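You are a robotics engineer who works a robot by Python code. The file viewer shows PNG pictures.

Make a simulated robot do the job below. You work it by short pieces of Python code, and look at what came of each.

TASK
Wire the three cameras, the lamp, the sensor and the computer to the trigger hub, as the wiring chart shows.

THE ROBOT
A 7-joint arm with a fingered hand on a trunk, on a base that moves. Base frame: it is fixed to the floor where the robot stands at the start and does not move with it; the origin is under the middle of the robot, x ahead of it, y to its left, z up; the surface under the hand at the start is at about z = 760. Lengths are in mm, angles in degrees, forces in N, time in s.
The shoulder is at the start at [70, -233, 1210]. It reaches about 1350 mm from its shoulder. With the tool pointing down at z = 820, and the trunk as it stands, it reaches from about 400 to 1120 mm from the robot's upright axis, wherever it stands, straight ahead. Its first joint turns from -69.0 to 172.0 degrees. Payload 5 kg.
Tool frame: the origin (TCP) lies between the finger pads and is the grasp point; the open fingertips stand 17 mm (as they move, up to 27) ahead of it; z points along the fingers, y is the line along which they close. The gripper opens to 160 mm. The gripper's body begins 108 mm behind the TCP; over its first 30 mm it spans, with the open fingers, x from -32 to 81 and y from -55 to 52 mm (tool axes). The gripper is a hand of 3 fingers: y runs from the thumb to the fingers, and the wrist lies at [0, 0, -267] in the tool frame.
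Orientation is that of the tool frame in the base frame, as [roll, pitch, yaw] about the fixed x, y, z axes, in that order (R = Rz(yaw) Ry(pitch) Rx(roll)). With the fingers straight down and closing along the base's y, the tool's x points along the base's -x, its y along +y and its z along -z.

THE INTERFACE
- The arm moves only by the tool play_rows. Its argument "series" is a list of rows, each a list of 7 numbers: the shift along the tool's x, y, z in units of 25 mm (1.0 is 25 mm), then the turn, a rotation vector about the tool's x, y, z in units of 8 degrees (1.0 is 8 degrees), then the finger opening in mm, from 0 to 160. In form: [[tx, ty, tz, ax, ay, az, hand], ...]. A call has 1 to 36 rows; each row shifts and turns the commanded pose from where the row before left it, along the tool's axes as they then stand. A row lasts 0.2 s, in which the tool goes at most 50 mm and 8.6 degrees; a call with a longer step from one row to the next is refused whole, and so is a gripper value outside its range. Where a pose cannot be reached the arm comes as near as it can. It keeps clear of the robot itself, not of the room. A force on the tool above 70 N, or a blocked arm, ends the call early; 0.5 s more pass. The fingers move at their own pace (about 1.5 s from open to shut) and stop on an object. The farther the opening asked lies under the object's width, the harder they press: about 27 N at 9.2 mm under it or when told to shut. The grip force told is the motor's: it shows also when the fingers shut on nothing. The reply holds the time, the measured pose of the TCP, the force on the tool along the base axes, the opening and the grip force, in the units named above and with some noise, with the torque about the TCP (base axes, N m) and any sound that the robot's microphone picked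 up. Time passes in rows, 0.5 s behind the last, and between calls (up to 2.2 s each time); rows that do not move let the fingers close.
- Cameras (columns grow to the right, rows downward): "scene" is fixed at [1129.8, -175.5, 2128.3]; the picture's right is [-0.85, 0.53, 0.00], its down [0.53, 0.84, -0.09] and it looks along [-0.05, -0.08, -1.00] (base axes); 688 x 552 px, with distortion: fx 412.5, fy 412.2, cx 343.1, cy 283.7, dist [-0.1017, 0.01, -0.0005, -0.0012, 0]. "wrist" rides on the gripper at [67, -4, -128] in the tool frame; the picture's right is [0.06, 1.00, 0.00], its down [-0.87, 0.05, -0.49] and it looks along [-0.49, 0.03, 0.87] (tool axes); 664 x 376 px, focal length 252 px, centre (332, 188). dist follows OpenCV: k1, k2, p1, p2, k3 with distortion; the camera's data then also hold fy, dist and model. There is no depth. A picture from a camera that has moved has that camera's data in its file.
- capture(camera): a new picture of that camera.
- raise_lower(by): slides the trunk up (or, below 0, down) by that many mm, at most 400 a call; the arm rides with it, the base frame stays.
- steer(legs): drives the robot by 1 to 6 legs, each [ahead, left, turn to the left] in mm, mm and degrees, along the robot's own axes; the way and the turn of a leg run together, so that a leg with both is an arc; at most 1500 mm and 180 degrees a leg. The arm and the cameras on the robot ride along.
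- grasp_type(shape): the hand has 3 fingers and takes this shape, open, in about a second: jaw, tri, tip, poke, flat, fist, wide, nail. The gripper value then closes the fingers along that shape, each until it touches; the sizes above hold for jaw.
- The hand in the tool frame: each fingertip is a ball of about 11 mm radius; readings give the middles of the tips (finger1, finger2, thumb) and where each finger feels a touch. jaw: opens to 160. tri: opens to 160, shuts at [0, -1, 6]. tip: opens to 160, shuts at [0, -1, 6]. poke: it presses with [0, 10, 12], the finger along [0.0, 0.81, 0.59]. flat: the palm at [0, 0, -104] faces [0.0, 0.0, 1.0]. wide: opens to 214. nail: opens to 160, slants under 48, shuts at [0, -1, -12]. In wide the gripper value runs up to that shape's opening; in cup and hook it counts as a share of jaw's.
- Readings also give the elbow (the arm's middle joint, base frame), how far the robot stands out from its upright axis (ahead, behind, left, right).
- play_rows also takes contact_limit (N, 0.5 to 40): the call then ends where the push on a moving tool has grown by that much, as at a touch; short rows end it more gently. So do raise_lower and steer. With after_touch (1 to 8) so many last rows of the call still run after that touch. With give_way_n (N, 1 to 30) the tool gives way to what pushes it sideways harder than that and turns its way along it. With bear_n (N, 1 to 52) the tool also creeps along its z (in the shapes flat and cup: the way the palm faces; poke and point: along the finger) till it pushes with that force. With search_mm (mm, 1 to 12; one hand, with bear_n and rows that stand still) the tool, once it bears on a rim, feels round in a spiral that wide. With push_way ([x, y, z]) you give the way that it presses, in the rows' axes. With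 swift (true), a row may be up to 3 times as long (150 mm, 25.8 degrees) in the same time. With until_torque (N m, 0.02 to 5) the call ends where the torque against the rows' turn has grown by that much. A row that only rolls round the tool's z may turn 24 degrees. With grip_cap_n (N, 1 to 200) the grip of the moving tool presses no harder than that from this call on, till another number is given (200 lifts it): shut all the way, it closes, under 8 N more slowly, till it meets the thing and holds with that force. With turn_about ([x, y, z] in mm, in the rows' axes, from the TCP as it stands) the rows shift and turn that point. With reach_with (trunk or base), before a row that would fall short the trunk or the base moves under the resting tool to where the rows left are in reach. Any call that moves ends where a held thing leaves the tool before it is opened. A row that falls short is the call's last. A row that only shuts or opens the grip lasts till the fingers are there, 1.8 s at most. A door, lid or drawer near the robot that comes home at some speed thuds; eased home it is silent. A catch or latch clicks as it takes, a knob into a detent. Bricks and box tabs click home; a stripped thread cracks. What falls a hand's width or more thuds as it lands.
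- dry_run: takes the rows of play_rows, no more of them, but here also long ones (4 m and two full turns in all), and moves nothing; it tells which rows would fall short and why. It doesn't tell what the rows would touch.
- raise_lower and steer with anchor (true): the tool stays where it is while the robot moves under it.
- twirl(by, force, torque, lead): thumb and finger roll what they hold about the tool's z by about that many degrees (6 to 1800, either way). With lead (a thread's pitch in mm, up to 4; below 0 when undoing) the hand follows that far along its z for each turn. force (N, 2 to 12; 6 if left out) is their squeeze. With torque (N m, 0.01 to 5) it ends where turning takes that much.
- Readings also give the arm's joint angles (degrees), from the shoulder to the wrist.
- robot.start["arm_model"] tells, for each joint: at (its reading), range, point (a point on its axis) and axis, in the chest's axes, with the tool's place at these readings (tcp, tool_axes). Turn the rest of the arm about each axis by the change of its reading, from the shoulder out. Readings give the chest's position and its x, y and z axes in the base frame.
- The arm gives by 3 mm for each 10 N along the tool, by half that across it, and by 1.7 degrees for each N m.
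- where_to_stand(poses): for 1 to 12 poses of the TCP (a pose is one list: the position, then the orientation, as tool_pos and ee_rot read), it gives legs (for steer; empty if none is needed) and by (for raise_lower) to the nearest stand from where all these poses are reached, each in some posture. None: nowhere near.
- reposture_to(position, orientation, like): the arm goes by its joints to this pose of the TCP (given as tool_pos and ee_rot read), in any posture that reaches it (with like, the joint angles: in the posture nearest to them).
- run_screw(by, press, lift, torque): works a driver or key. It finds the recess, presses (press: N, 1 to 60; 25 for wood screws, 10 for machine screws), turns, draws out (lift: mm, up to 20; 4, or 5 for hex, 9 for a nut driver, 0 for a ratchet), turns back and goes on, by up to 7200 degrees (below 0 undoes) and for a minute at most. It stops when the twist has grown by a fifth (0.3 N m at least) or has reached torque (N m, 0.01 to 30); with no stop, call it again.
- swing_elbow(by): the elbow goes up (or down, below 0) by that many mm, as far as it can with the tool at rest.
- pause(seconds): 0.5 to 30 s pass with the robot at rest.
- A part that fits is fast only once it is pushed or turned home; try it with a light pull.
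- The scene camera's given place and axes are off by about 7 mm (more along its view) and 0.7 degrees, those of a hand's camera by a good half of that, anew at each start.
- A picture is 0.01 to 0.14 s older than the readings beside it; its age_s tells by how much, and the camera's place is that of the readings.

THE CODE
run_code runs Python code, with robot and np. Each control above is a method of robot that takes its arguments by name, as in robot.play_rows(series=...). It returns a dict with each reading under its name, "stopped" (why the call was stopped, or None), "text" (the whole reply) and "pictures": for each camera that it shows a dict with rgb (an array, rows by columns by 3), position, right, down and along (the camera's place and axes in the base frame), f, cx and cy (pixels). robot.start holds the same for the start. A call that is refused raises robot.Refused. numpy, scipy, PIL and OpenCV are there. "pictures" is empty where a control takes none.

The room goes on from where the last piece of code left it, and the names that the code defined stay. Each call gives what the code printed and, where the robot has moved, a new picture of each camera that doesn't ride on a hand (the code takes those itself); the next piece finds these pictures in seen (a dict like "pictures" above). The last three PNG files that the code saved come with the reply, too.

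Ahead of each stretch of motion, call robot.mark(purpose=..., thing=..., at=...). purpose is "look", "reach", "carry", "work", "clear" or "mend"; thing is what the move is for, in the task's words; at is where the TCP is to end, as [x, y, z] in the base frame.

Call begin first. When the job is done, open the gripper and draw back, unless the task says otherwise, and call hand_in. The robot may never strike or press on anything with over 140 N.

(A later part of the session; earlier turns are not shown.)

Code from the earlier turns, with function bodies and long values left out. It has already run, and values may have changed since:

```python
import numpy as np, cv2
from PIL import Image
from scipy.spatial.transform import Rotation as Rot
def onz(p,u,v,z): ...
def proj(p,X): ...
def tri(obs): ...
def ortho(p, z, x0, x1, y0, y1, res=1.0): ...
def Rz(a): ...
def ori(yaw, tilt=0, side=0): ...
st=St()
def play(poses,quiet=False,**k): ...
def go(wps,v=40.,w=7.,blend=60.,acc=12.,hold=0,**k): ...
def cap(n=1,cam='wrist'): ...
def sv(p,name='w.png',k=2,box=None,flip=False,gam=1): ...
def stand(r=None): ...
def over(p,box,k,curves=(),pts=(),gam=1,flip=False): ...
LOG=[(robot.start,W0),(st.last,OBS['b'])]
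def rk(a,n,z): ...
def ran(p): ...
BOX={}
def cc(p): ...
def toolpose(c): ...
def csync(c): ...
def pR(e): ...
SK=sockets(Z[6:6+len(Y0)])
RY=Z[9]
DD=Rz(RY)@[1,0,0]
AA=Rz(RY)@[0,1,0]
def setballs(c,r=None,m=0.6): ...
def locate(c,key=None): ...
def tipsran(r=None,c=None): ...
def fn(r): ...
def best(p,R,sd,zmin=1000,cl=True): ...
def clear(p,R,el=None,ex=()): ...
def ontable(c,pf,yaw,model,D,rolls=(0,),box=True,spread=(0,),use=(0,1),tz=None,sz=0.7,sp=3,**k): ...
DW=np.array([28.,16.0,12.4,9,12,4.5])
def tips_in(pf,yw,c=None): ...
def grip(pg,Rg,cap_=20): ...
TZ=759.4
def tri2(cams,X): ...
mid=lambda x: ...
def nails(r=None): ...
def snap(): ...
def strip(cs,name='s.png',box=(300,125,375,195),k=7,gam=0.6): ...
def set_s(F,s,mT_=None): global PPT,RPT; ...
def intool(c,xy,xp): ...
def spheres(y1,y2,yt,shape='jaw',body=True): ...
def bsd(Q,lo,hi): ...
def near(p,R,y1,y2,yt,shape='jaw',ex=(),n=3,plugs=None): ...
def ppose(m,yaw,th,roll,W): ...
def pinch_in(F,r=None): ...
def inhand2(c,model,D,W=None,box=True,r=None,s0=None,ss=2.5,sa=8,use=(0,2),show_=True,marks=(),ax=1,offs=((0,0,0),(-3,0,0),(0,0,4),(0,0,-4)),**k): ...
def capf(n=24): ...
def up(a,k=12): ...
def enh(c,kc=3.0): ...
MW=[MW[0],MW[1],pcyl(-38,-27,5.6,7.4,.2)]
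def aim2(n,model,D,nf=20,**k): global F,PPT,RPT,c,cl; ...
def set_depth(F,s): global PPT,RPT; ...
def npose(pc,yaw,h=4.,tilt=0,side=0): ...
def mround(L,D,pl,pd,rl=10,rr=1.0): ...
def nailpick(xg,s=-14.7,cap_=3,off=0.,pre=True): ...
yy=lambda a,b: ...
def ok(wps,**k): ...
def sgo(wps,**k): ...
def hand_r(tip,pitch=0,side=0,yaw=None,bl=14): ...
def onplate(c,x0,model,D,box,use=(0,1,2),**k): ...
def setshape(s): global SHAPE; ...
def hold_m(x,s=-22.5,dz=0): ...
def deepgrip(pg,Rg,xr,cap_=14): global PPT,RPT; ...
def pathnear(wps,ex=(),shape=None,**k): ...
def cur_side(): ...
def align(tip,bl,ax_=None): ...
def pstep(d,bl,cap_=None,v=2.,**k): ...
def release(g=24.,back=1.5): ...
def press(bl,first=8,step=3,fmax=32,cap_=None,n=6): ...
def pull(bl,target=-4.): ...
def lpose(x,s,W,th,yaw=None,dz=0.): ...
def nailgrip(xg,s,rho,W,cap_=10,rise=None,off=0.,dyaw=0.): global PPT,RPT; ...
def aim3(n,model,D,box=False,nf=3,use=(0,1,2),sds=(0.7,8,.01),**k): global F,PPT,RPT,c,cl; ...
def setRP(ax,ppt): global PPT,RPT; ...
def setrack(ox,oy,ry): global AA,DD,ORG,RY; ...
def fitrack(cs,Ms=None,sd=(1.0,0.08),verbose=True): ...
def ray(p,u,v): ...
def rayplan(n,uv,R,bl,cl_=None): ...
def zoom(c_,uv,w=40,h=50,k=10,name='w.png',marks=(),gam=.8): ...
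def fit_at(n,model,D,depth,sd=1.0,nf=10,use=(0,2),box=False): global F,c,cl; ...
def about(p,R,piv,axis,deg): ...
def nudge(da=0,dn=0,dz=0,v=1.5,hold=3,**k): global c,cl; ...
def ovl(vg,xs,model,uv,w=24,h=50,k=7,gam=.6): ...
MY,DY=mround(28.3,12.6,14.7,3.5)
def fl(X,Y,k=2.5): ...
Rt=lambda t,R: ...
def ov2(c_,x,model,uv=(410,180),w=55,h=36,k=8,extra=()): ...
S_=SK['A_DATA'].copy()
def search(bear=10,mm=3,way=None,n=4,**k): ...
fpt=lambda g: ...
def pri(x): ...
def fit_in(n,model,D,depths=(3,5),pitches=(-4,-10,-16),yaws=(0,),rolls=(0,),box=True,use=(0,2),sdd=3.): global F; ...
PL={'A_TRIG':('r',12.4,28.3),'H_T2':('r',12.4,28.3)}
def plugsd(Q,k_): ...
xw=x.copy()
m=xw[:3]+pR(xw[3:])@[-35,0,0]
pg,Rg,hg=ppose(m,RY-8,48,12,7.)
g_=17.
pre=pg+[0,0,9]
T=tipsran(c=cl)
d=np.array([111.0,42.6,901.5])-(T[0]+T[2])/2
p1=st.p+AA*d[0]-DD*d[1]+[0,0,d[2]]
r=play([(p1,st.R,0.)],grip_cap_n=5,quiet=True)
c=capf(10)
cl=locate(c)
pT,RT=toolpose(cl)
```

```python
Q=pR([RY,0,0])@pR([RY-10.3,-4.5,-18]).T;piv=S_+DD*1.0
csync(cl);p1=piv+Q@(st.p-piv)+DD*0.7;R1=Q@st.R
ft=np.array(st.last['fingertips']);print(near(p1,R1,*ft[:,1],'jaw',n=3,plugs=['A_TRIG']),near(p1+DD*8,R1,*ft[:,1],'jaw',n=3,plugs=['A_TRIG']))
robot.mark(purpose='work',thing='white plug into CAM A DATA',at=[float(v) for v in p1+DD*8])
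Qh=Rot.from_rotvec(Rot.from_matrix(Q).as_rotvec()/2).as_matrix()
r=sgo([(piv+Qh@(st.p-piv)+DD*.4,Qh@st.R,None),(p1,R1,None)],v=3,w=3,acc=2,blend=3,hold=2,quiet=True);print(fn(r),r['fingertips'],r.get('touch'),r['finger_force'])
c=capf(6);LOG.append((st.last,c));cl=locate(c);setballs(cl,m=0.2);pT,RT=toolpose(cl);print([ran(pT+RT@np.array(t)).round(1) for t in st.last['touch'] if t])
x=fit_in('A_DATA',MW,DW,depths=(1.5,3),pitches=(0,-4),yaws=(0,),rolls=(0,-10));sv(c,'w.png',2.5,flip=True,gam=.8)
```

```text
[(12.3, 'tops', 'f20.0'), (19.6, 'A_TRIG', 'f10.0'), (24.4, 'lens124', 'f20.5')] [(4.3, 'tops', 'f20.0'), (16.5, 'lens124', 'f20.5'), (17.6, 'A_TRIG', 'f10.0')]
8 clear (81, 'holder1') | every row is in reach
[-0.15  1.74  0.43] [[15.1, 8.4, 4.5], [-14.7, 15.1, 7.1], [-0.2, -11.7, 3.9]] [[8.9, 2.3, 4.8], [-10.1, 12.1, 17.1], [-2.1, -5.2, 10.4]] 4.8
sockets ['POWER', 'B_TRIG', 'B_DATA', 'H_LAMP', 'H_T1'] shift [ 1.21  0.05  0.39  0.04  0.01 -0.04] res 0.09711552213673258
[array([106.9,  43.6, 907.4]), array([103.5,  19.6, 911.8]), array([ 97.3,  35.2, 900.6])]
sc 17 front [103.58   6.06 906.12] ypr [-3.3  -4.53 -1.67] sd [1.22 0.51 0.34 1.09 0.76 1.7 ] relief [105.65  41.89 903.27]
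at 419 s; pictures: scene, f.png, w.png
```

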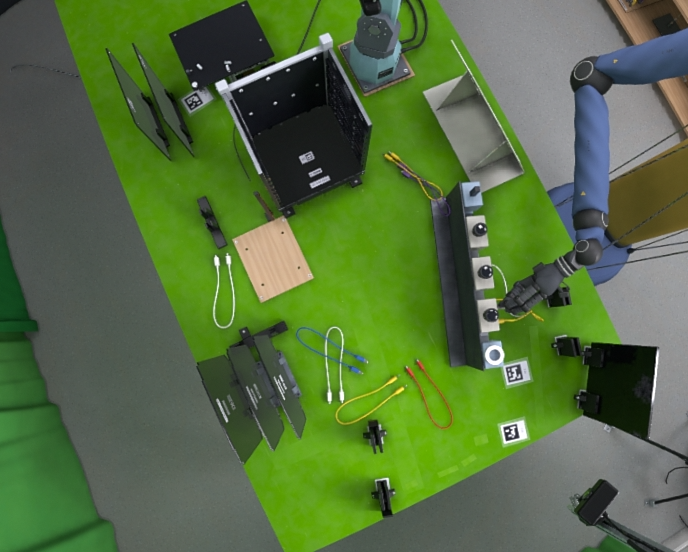

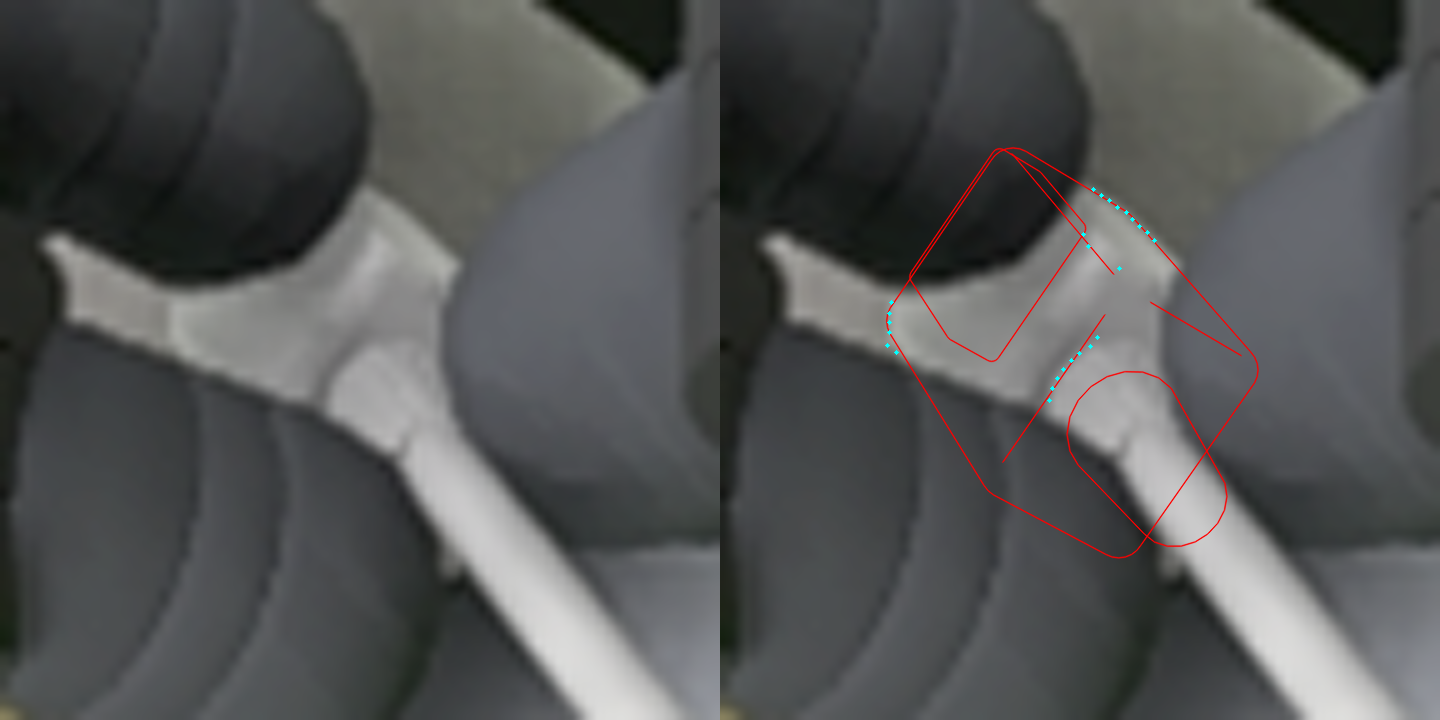

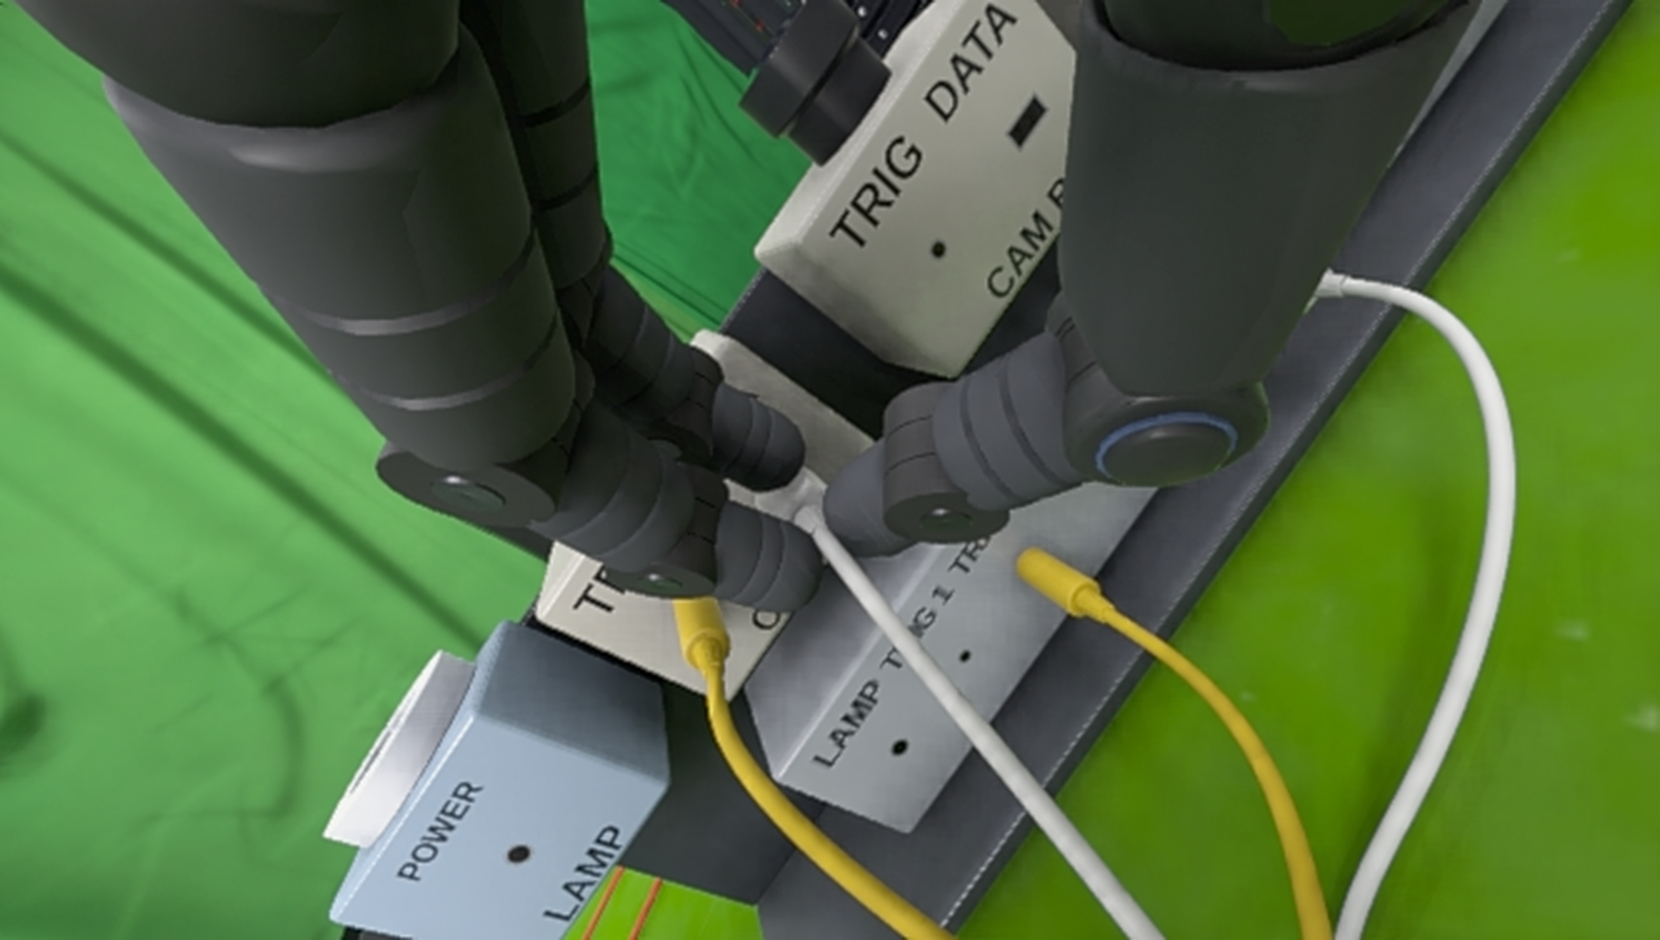

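```python
cs=[c]
def tch(): 
    p_,R_=toolpose(cl);return [ran(p_+R_@np.array(t)).round(1) if t else None for t in (st.last.get('touch') or [])]
cs.append(nudge(da=-0.8,dn=5,dz=0.6,v=1.5,hold=2,grip_cap_n=10));print(st.last['fingertips'],tch())
Image.fromarray(np.hstack([zoom(x_,(345,160),w=36,h=36,k=10,name=None,gam=.7) for x_ in cs])).save('f.png')
```

```text
t 420.7 F [-0.8  6.9  0.4] gf 4.9 tcp [ 96.7  39.3 910.4] cmd [ 96.2  36.7 910.8] [[9.6, 1.2, 5.0], [-10.3, 12.0, 17.0], [-2.7, -5.9, 10.2]] None
[[15.1, 8.4, 4.5], [-14.9, 14.2, 6.4], [-0.2, -11.7, 3.9]] [array([106.5,  41.8, 906.4]), array([102.9,  17. , 911.8]), array([ 96.1,  32.7, 900.4])]
at 421 s; pictures: scene, f.png
```

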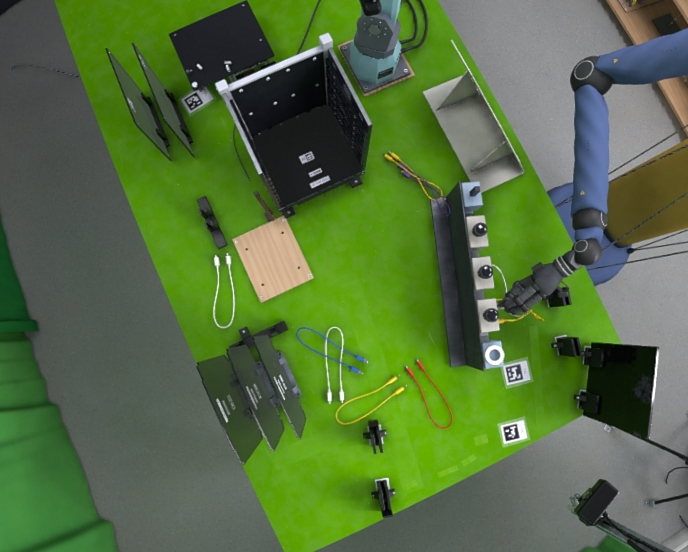

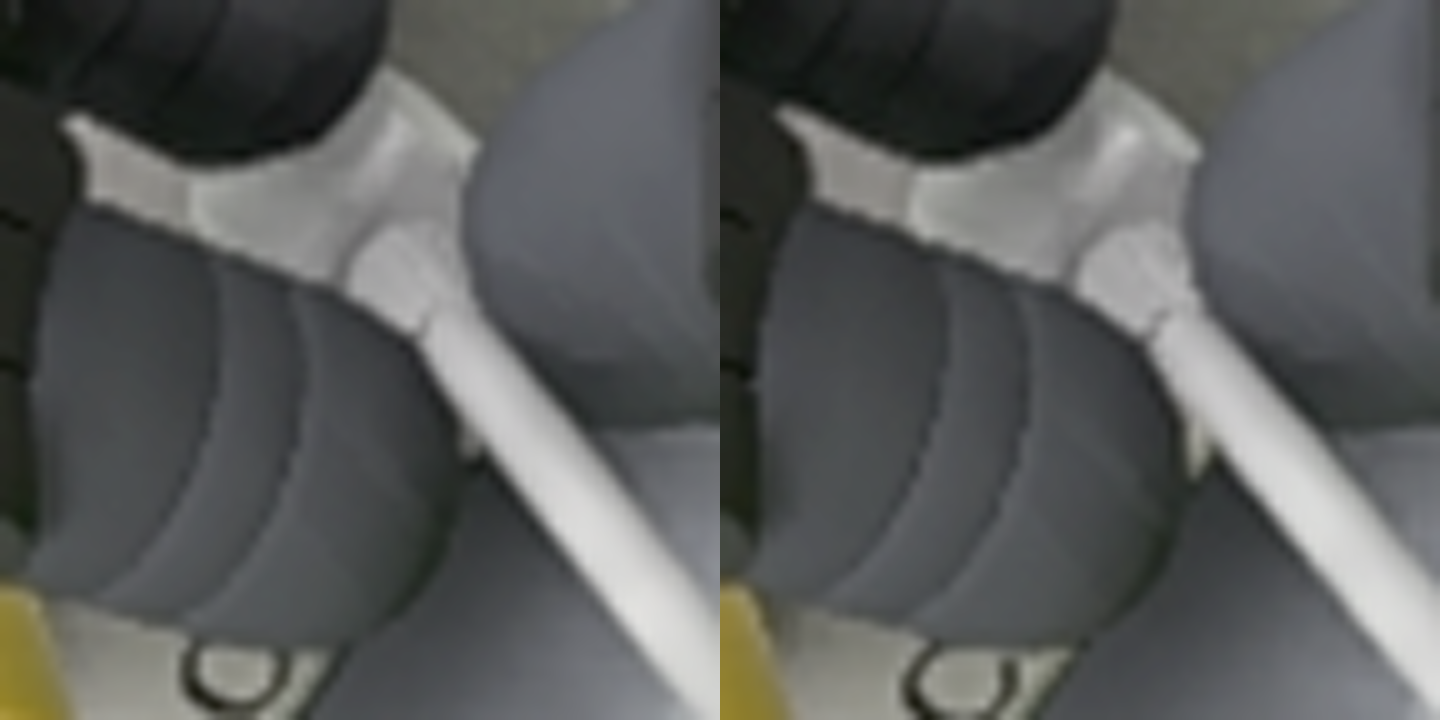

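```python
cs=[c]
for d_ in (4.5,3.5):
    f_=fn(st.last);cs.append(nudge(da=0,dn=d_,dz=0,v=2.5,hold=2,grip_cap_n=20));print(st.last['fingertips'],tch())
    if st.last.get('heard') or fn(st.last)[1]>19: break
Image.fromarray(np.hstack([zoom(x_,(345,160),w=30,h=36,k=9,name=None,gam=.7) for x_ in cs])).save('f.png')
```

```text
t 421.6 F [-1.5 11.4 -0.4] gf 5.2 tcp [ 96.5  36.9 909.8] cmd [ 96.2  32.2 910.8] [[8.1, 3.3, 6.6], [-8.7, 11.5, 17.9], [-2.2, -6.8, 10.9]] None
[[15.7, 7.8, 5.1], [-14.1, 13.8, 6.0], [-0.5, -12.7, 4.8]] [array([107. ,  36.6, 906.7]), array([104. ,  15.2, 909.9]), array([ 96. ,  30.4, 898.5])]
t 422.5 F [-1.3 10.7 -0.2] gf 5.1 tcp [ 96.2  33.  910.1] cmd [ 96.2  28.7 910.8] [[7.2, 6.2, 7.7], [-8.7, 11.8, 17.8], [-1.9, -7.6, 10.7]] snap
[[15.7, 7.8, 5.1], [-14.1, 13.8, 6.0], [-0.5, -12.7, 4.8]] [array([108.1,  30.3, 908.9]), array([103.8,  11.2, 910.5]), array([ 95.5,  27.1, 898.3])]
at 423 s; pictures: scene, f.png
```

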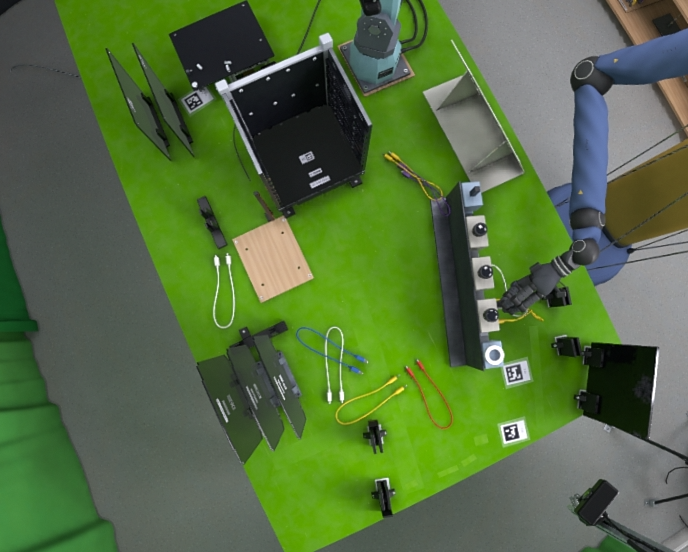

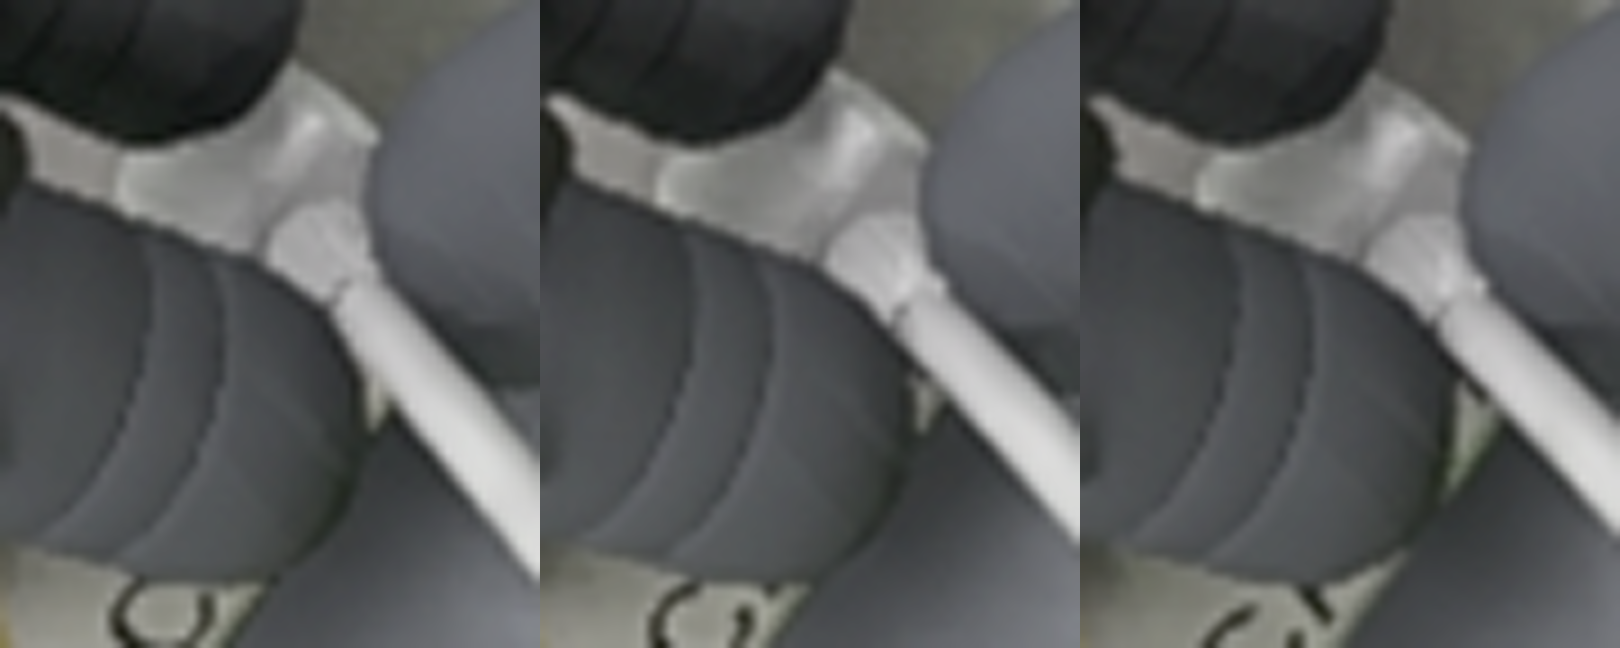

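```python
PL.update({'H_T1':('r',12.4,28.3),'H_T3':('r',12.4,28.3),'H_LAMP':('r',13,28.3),'B_TRIG':('r',12.4,28.3),'C_TRIG':('r',12.4,28.3),'POWER':('r',13,28.3),'H_SENS':('b',15,28,12),'H_LINK':('b',17,28,14)})
for th in (45,55,65):
  for s_,W in((-22.5,16),(-35,7)):
    for dep in(9,0):
        m=SK['H_D3']-DD*(dep-s_);pg,Rg,hg=ppose(m,RY,th,0,W)
        o=near(pg,Rg,hg,hg-7,-hg,'jaw',n=9,plugs=['H_D2','H_SENS']);o={k:(d,l) for d,k,l in o}
        print(th,s_,dep,'left',o['H_D2'],'right',o['H_SENS'],'hub',o['hub'])
for ro in(0,5,10,15):
    m=SK['H_T3']-DD*22.5;pg,Rg,hg=ppose(m,RY,55,ro,12.4);print(ro,near(pg,Rg,hg,hg-7,-hg,'jaw',n=3,plugs=['H_T2','H_D1']))
```

```text
45 -22.5 9 left (-1.5, 'f10.5') right (1.0, 'th0.75') hub (4.2, 'f20.0')
45 -22.5 0 left (-4.8, 'f10.5') right (-3.2, 'th0.5') hub (-4.8, 'f20.0')
45 -35 9 left (8.6, 'f10.5') right (10.8, 'th0.25') hub (18.6, 'f20.0')
45 -35 0 left (3.7, 'f10.5') right (6.3, 'th0.5') hub (9.6, 'f20.0')
55 -22.5 9 left (-0.5, 'f10.5') right (0.7, 'th0.75') hub (7.2, 'f2nail')
55 -22.5 0 left (-5.2, 'f10.5') right (-3.3, 'th1.0') hub (-1.8, 'f2nail')
55 -35 9 left (9.2, 'f10.5') right (10.9, 'th0.25') hub (21.3, 'f20.0')
55 -35 0 left (4.9, 'f10.5') right (6.3, 'th0.5') hub (12.3, 'f20.0')
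65 -22.5 9 left (0.1, 'f10.75') right (0.6, 'th0.75') hub (10.3, 'f2nail')
65 -22.5 0 left (-5.5, 'f10.5') right (-4.2, 'th1.0') hub (1.3, 'f2nail')
65 -35 9 left (9.8, 'f10.5') right (10.9, 'th0.25') hub (24.1, 'f2nail')
65 -35 0 left (5.9, 'f10.75') right (6.3, 'th0.5') hub (15.1, 'f2nail')
0 [(-2.1, 'H_D1', 'th1.0'), (-1.1, 'hub', 'f2nail'), (0.1, 'H_T2', 'f10.75')]
5 [(-3.5, 'H_D1', 'th1.0'), (-1.1, 'hub', 'f2nail'), (2.6, 'H_T2', 'f10.5')]
10 [(-4.2, 'H_D1', 'th1.0'), (-1.1, 'hub', 'f2nail'), (4.8, 'H_T2', 'f10.5')]
15 [(-4.2, 'H_D1', 'th1.0'), (-1.1, 'hub', 'f2nail'), (7.0, 'H_T2', 'f10.25')]
at 423 s; pictures: none, as the robot has not moved
```

```python
SC=cap(16,'scene');Image.fromarray(ortho(SC,765,540,820,-680,-240,0.33)).save('o.png')
```

```text
at 423 s; pictures: o.png
```

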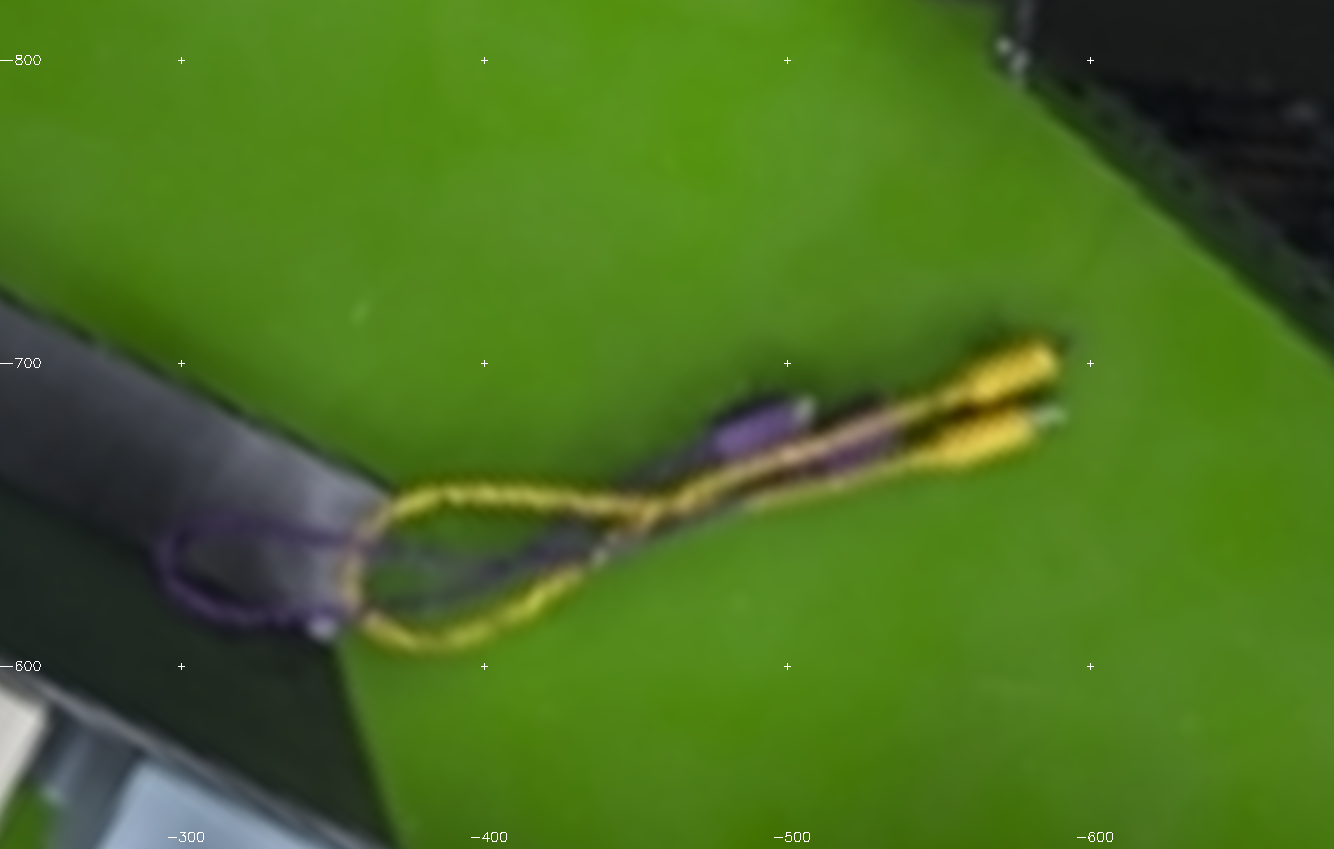

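```python
robot.mark(purpose='clear',thing='white plug in CAM A DATA',at=[float(v) for v in st.p-DD*50+[0,0,50]])
r=play([(st.p-DD*3,st.R,0.),(st.p-DD*5.5,st.R,0.),(st.p-DD*5.5,st.R,20.)],quiet=True);print(fn(r),r['fingertips'],r.get('touch'))
pv,Rv=np.array([683.,-530,880]),ori(-72)
wps=[(st.p-DD*14+[0,0,22],None,22.),(rk(60,90,1030),ori(-35,30),30.),(np.array([590.,-330,1065]),ori(-60,15),36.),(np.array([660.,-480,1000]),ori(-72,5),40.),(pv,Rv,40.)]
print(pathnear(wps,v=42,blend=60),ok(wps,v=42,blend=60))
print(best(np.array([690,-565,765.]),Rv,stand()),stand())
```

```text
[0.45 0.22 0.3 ] [[14.9, 19.9, 7.3], [-15.4, 20.0, 7.6], [-0.3, -22.5, 5.3]] None
28 clear (87, 'cube') | would fall short: row 15, 16, 17, 18, 19 (row 15: joint 6 at its end (1 is at the shoulder); short by 39.0 mm and 3.0 degrees; another posture of the arm reaches the last pose; with reach_with the robot looks for a place from whic
[('A_DATA', (3.4, 'th0.0')), ('tops', (9.7, 'f20.0')), ('A_TRIG', (20.1, 'f1nail')), ('lens124', (28.9, 'f20.0'))] False
[  40.9    14.4    27.2    38.96   42.    -78.77  -89.17   36.23  294.14 -283.32 1148.33] (-151.3, 103.6, -0.1, 1530.8)
at 424 s; pictures: scene
```

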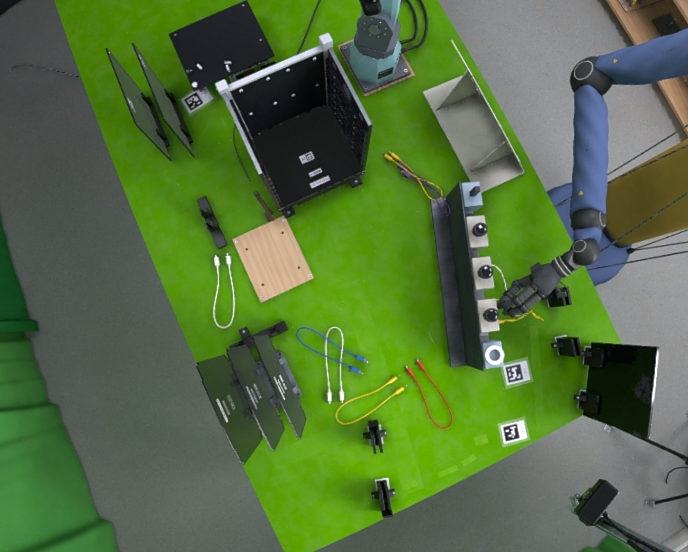

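```python
wps=[(st.p-DD*14+[0,0,22],None,22.),(rk(60,90,1020),ori(-35,42),50.),(np.array([600.,-340,1045]),ori(-52,35),100.),(np.array([670.,-490,980]),ori(-68,15),130.),(pv,Rv,150.)]
print(pathnear(wps,v=42,blend=60))
if ok(wps,v=42,blend=60):
    robot.mark(purpose='reach',thing='second yellow lead',at=[683,-565,765])
    r=go(wps,v=42,blend=60,quiet=True);r=setshape('nail');print(r['joint angles'],r['elbow'],clear(st.p,st.R,r['elbow']))
    c=capf(8);LOG.append((st.last,c));sv(c,'w.png',2.5,flip=True)
```

```text
[('A_DATA', (3.4, 'th0.0')), ('tops', (9.9, 'f20.0')), ('A_TRIG', (20.3, 'f1nail')), ('lens124', (29.1, 'f20.0'))]
27 clear (87, 'cube') | every row is in reach
[29.7, 15.2, 21.2, 69.3, 7.1, -102.0, -50.7] [216.6, -287.9, 1077.8] (25, 'chart')
at 431 s; pictures: scene, w.png
```

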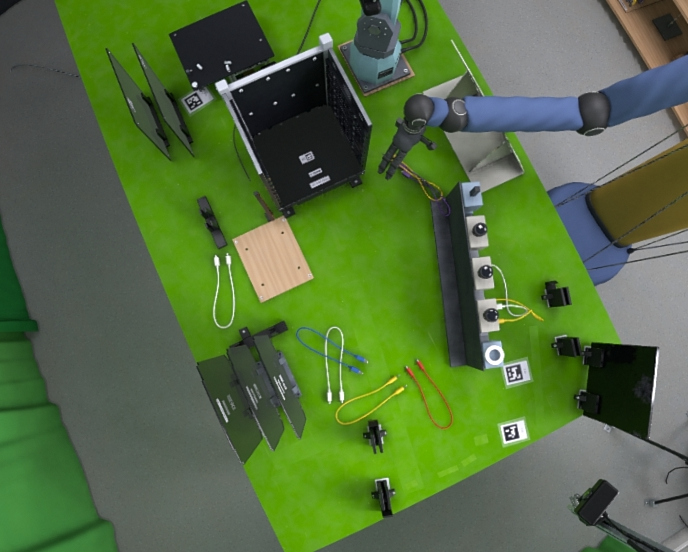

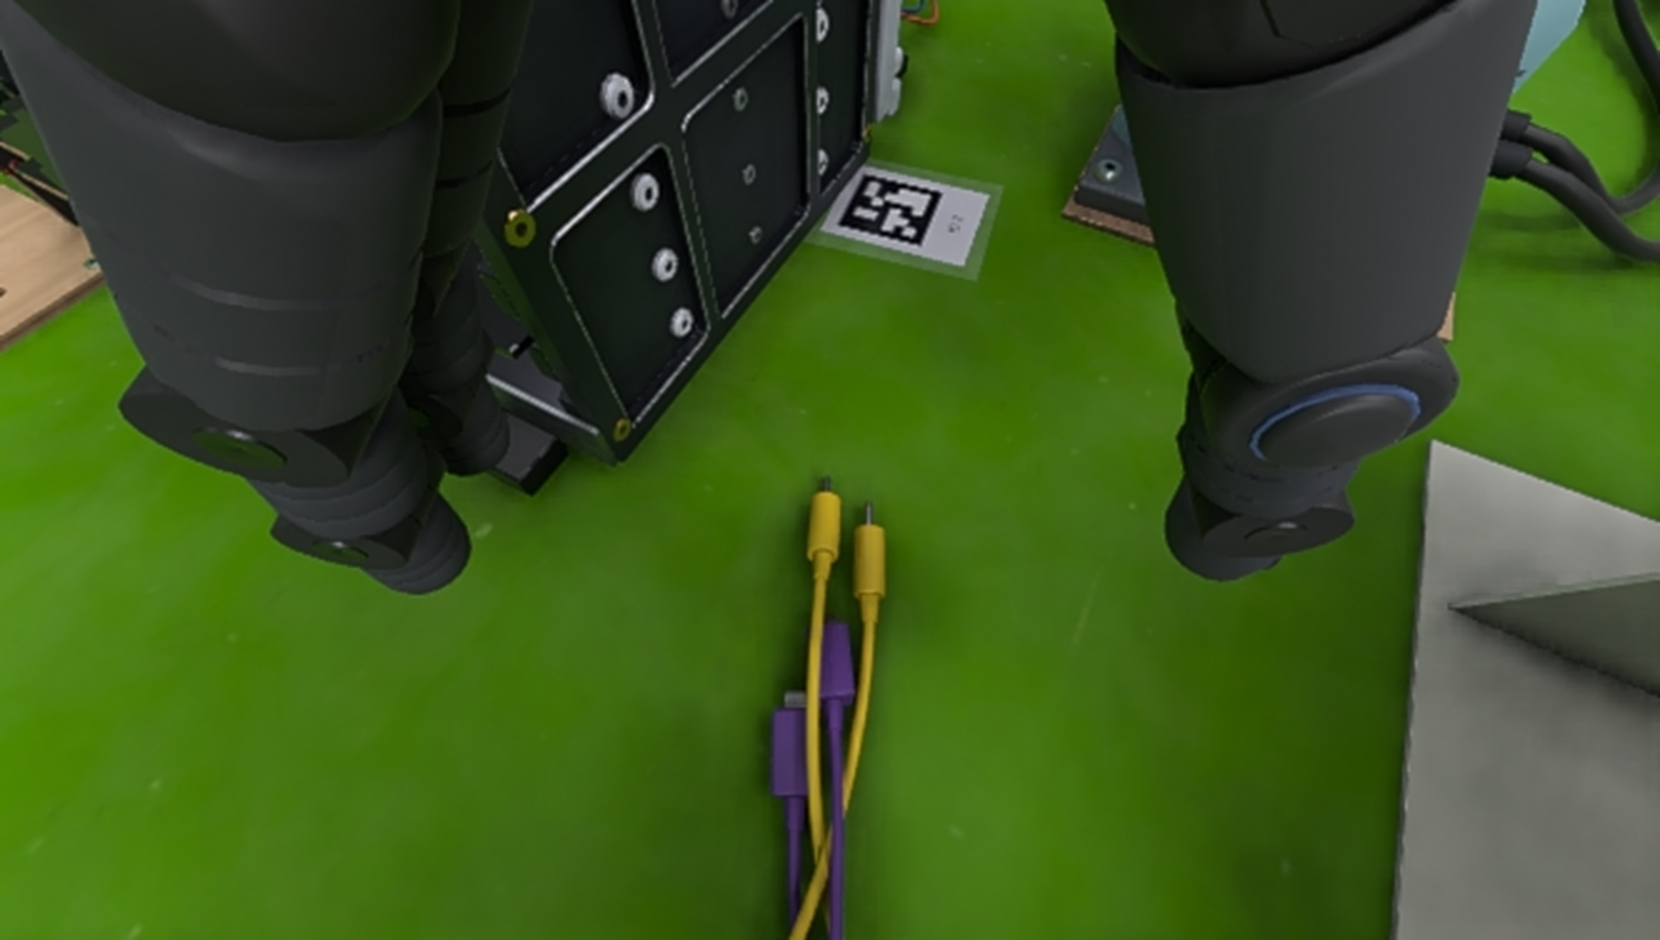

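```python
vg=cc(c)
for X,Y in((620,462),(868,152),(535,493)): print(X,Y,onz(vg,*fl(X,Y),TZ).round(1),onz(vg,*fl(X,Y),TZ+20).round(1))
print(tri([(vg,*fl(517,228)),(vg,*fl(517,228))]) if 0 else '')
print('scene',onz(SC,370.5,125,1093),onz(SC,363,178,TZ+10))
Y={}
for k_,(X,Yp) in dict(Y1=(825,497),Y2=(869,530)).items():
    p_=onz(vg,*fl(X,Yp),TZ+6.2);F=ontable(c,p_,-72,MY,DY,box=False,use=(0,2));Y[k_]=F['x']
print(Rz(Y['Y1'][3]).T@(Y['Y2'][:3]-Y['Y1'][:3]))
cb=BOX['cube'];co=[cb[0]+cb[2]@(cb[1]*np.array(s)) for s in((-1,-1,-1),(-1,1,-1),(-1,1,1))]
im=over(vg,(300,150,520,376),5,[proj(vg,[co[0]*0.7+co[1]*0.3,co[1],co[1]+[0,0,100]])],gam=.7)[::-1,::-1];Image.fromarray(im).save('w.png');print(co)
```

```text
620 462 [ 796.2 -570.9  759.4] [ 785.  -562.8  779.4]
868 152 [ 767.  -829.8  759.4] [ 758.1 -801.   779.4]
535 493 [ 823.1 -543.1  759.4] [ 809.8 -537.2  779.4]

scene [ 792.1  -576.88 1093.  ] [ 812.87 -553.11  769.4 ]
sc 59 [ 699.9  -585.22  765.26  -71.92    2.32   -0.  ] sd [0.18 0.4  0.64 0.34 2.46 0.01] ran [-455.55 -252.78  765.26]
sc 65 [ 677.59 -578.15  764.84  -70.41   -0.      0.  ] sd [0.11 0.35 0.98 0.32 1.93 0.01] ran [-459.15 -229.65  764.84]
[-13.65 -19.02  -0.41]
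[array([ 776.15, -901.89,  757.  ]), array([ 815.77, -554.14,  757.  ]), array([ 815.77, -554.14, 1093.  ])]
at 431 s; pictures: f.png, w.png
```

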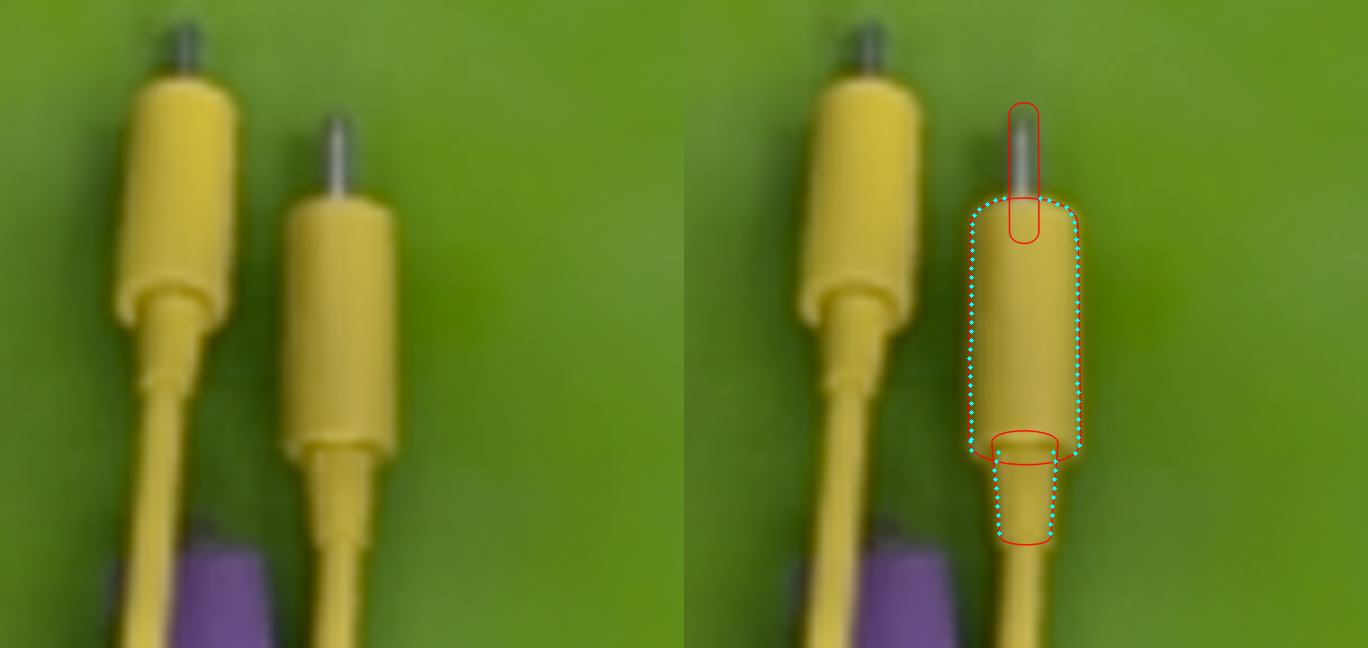

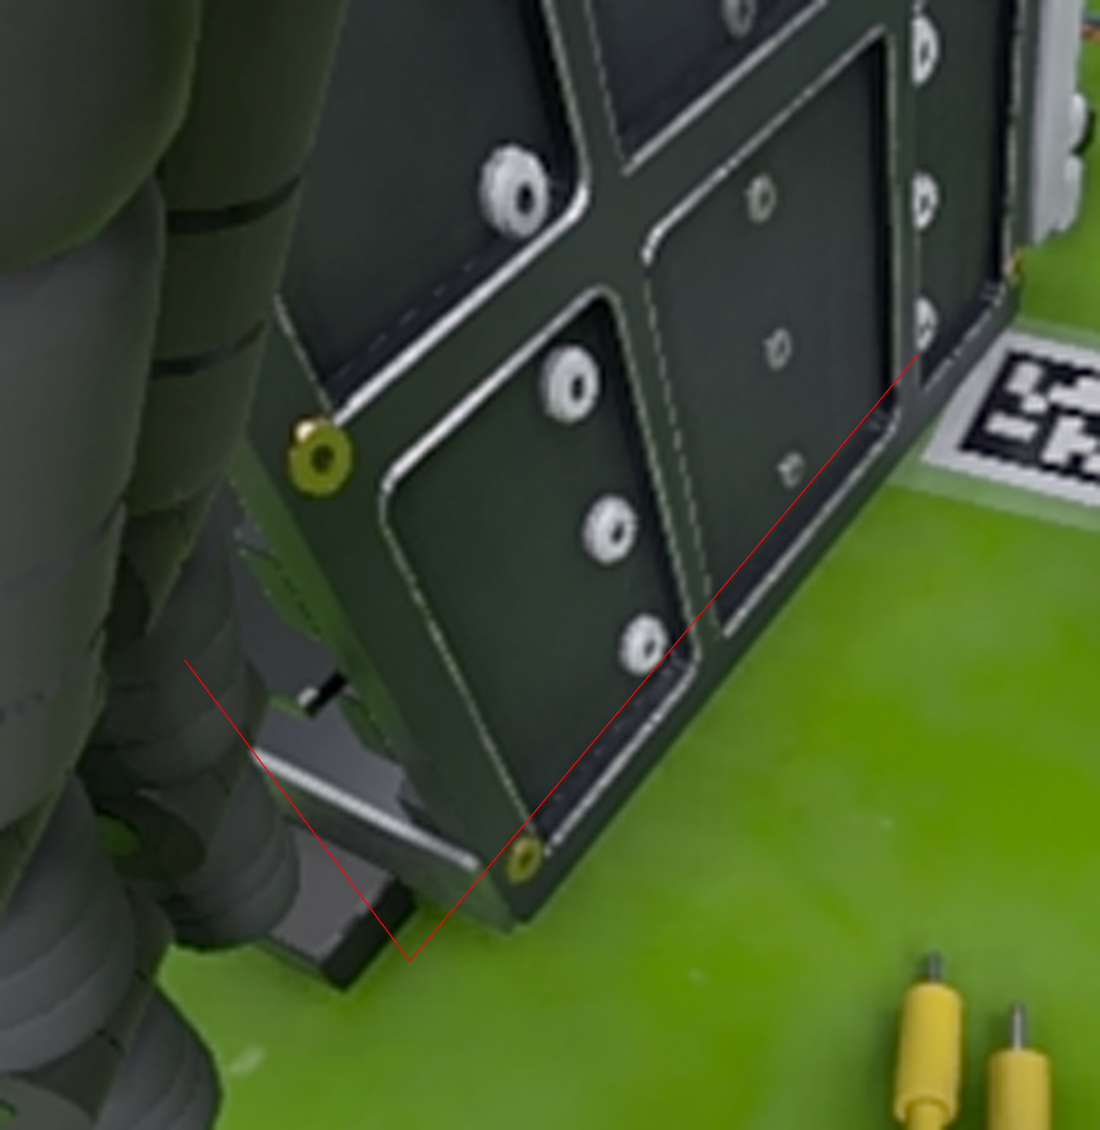

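```python
cb=BOX['cube'];BOX['cube']=(cb[0]+[-12,-8,0],cb[1]+[10,-6,0],cb[2])
r=robot.swing_elbow(by=130);st.last=r;print(r['elbow'],r['joint angles'],r['stopped'],r['tool_pos'],clear(st.p,st.R,r['elbow']))
xg=Y['Y1'].copy()
pc_=xg[:3]+Rz(xg[3])@[17,1.5,0];pa,Ra=npose(pc_,xg[3],h=0.8,side=-7)
print(pa,Ra@[0,1,0],near(pa,Ra,21.5,21.5,-24,'nail',n=4))
pa,Ra=npose(pc_,xg[3],h=0.8,side=7)
print(pa,Ra@[0,1,0],near(pa,Ra,21.5,21.5,-24,'nail',n=4))
```

```text
[270.0, -336.5, 1140.3] [37.4, 21.5, -0.9, 53.8, 81.7, -107.4, -111.8] None [680.9, -529.5, 879.7] (54, 'chart')
[ 705.21 -601.37  759.69] [ 0.94  0.31 -0.12] [(-4.4, 'cube', 'f22.0'), (-0.9, 'table', 'f10.0'), (157.2, 'chartbase', 'th2.0'), (180.2, 'teal', 'palm')]
[ 707.99 -600.46  759.69] [0.94 0.31 0.12] [(-1.4, 'table', 'th0.0'), (6.6, 'cube', 'f22.0'), (146.1, 'chartbase', 'th2.0'), (160.0, 'teal', 'wrist')]
at 433 s; pictures: scene
```

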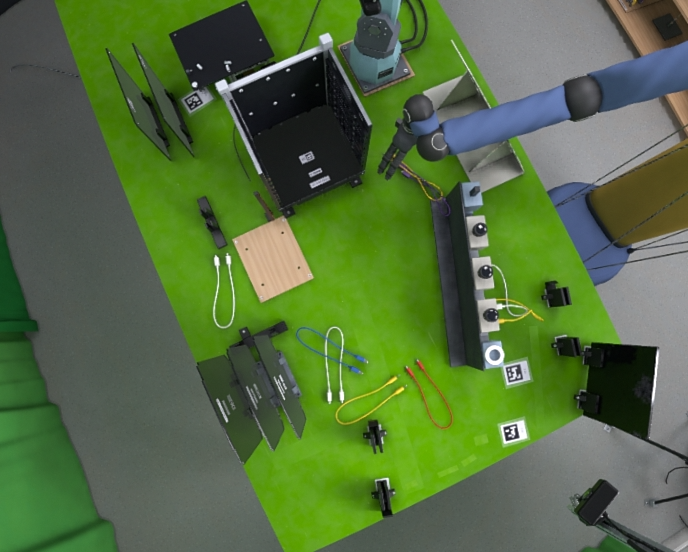

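```python
pa,Ra=npose(pc_,xg[3],h=3.2,side=7)
wps=[(np.array([685.,-545,850]),None,60.),(pa+[-4,10,55],Ra,24.),(pa+[0,0,26],Ra,17.)]
print(pathnear(wps,v=16,blend=15,acc=6))
r=sgo(wps,v=16,blend=15,acc=6,hold=2,quiet=True);print(r['fingertips'],r['elbow'],r['joint angles'],clear(st.p,st.R,r['elbow']))
c=capf(8);LOG.append((st.last,c));sv(c,'w.png',2.5,flip=True)
F=ontable(c,Y['Y1'][:3],-72,MY,DY,box=False,use=(0,2),sp=8);Y['Y1']=F['x'];print(tips_in(Y['Y1'][:3],Y['Y1'][3]))
```

```text
[('cube', (7.6, 'f22.0')), ('table', (27.5, 'th0.0')), ('chartbase', (110.0, 'th0.0'))]
10 clear (48, 'cube') | every row is in reach
[[15.0, 18.6, -11.0], [-14.9, 18.0, -11.0], [-0.2, -22.0, -13.4]] [313.1, -284.4, 1157.4] [43.5, 13.5, 38.1, 42.1, 48.8, -75.4, -103.8] (28, 'chart')
sc 116 [ 699.35 -582.08  766.46  -71.74    9.74    0.  ] sd [0.08 0.12 0.41 0.24 1.65 0.01] ran [-452.98 -250.89  766.46]
[[  4.7   20.4   41.67]
 [ 34.6   19.63  41.47]
 [ 19.65 -20.27  38.94]]
at 437 s; pictures: scene, w.png, f.png
```

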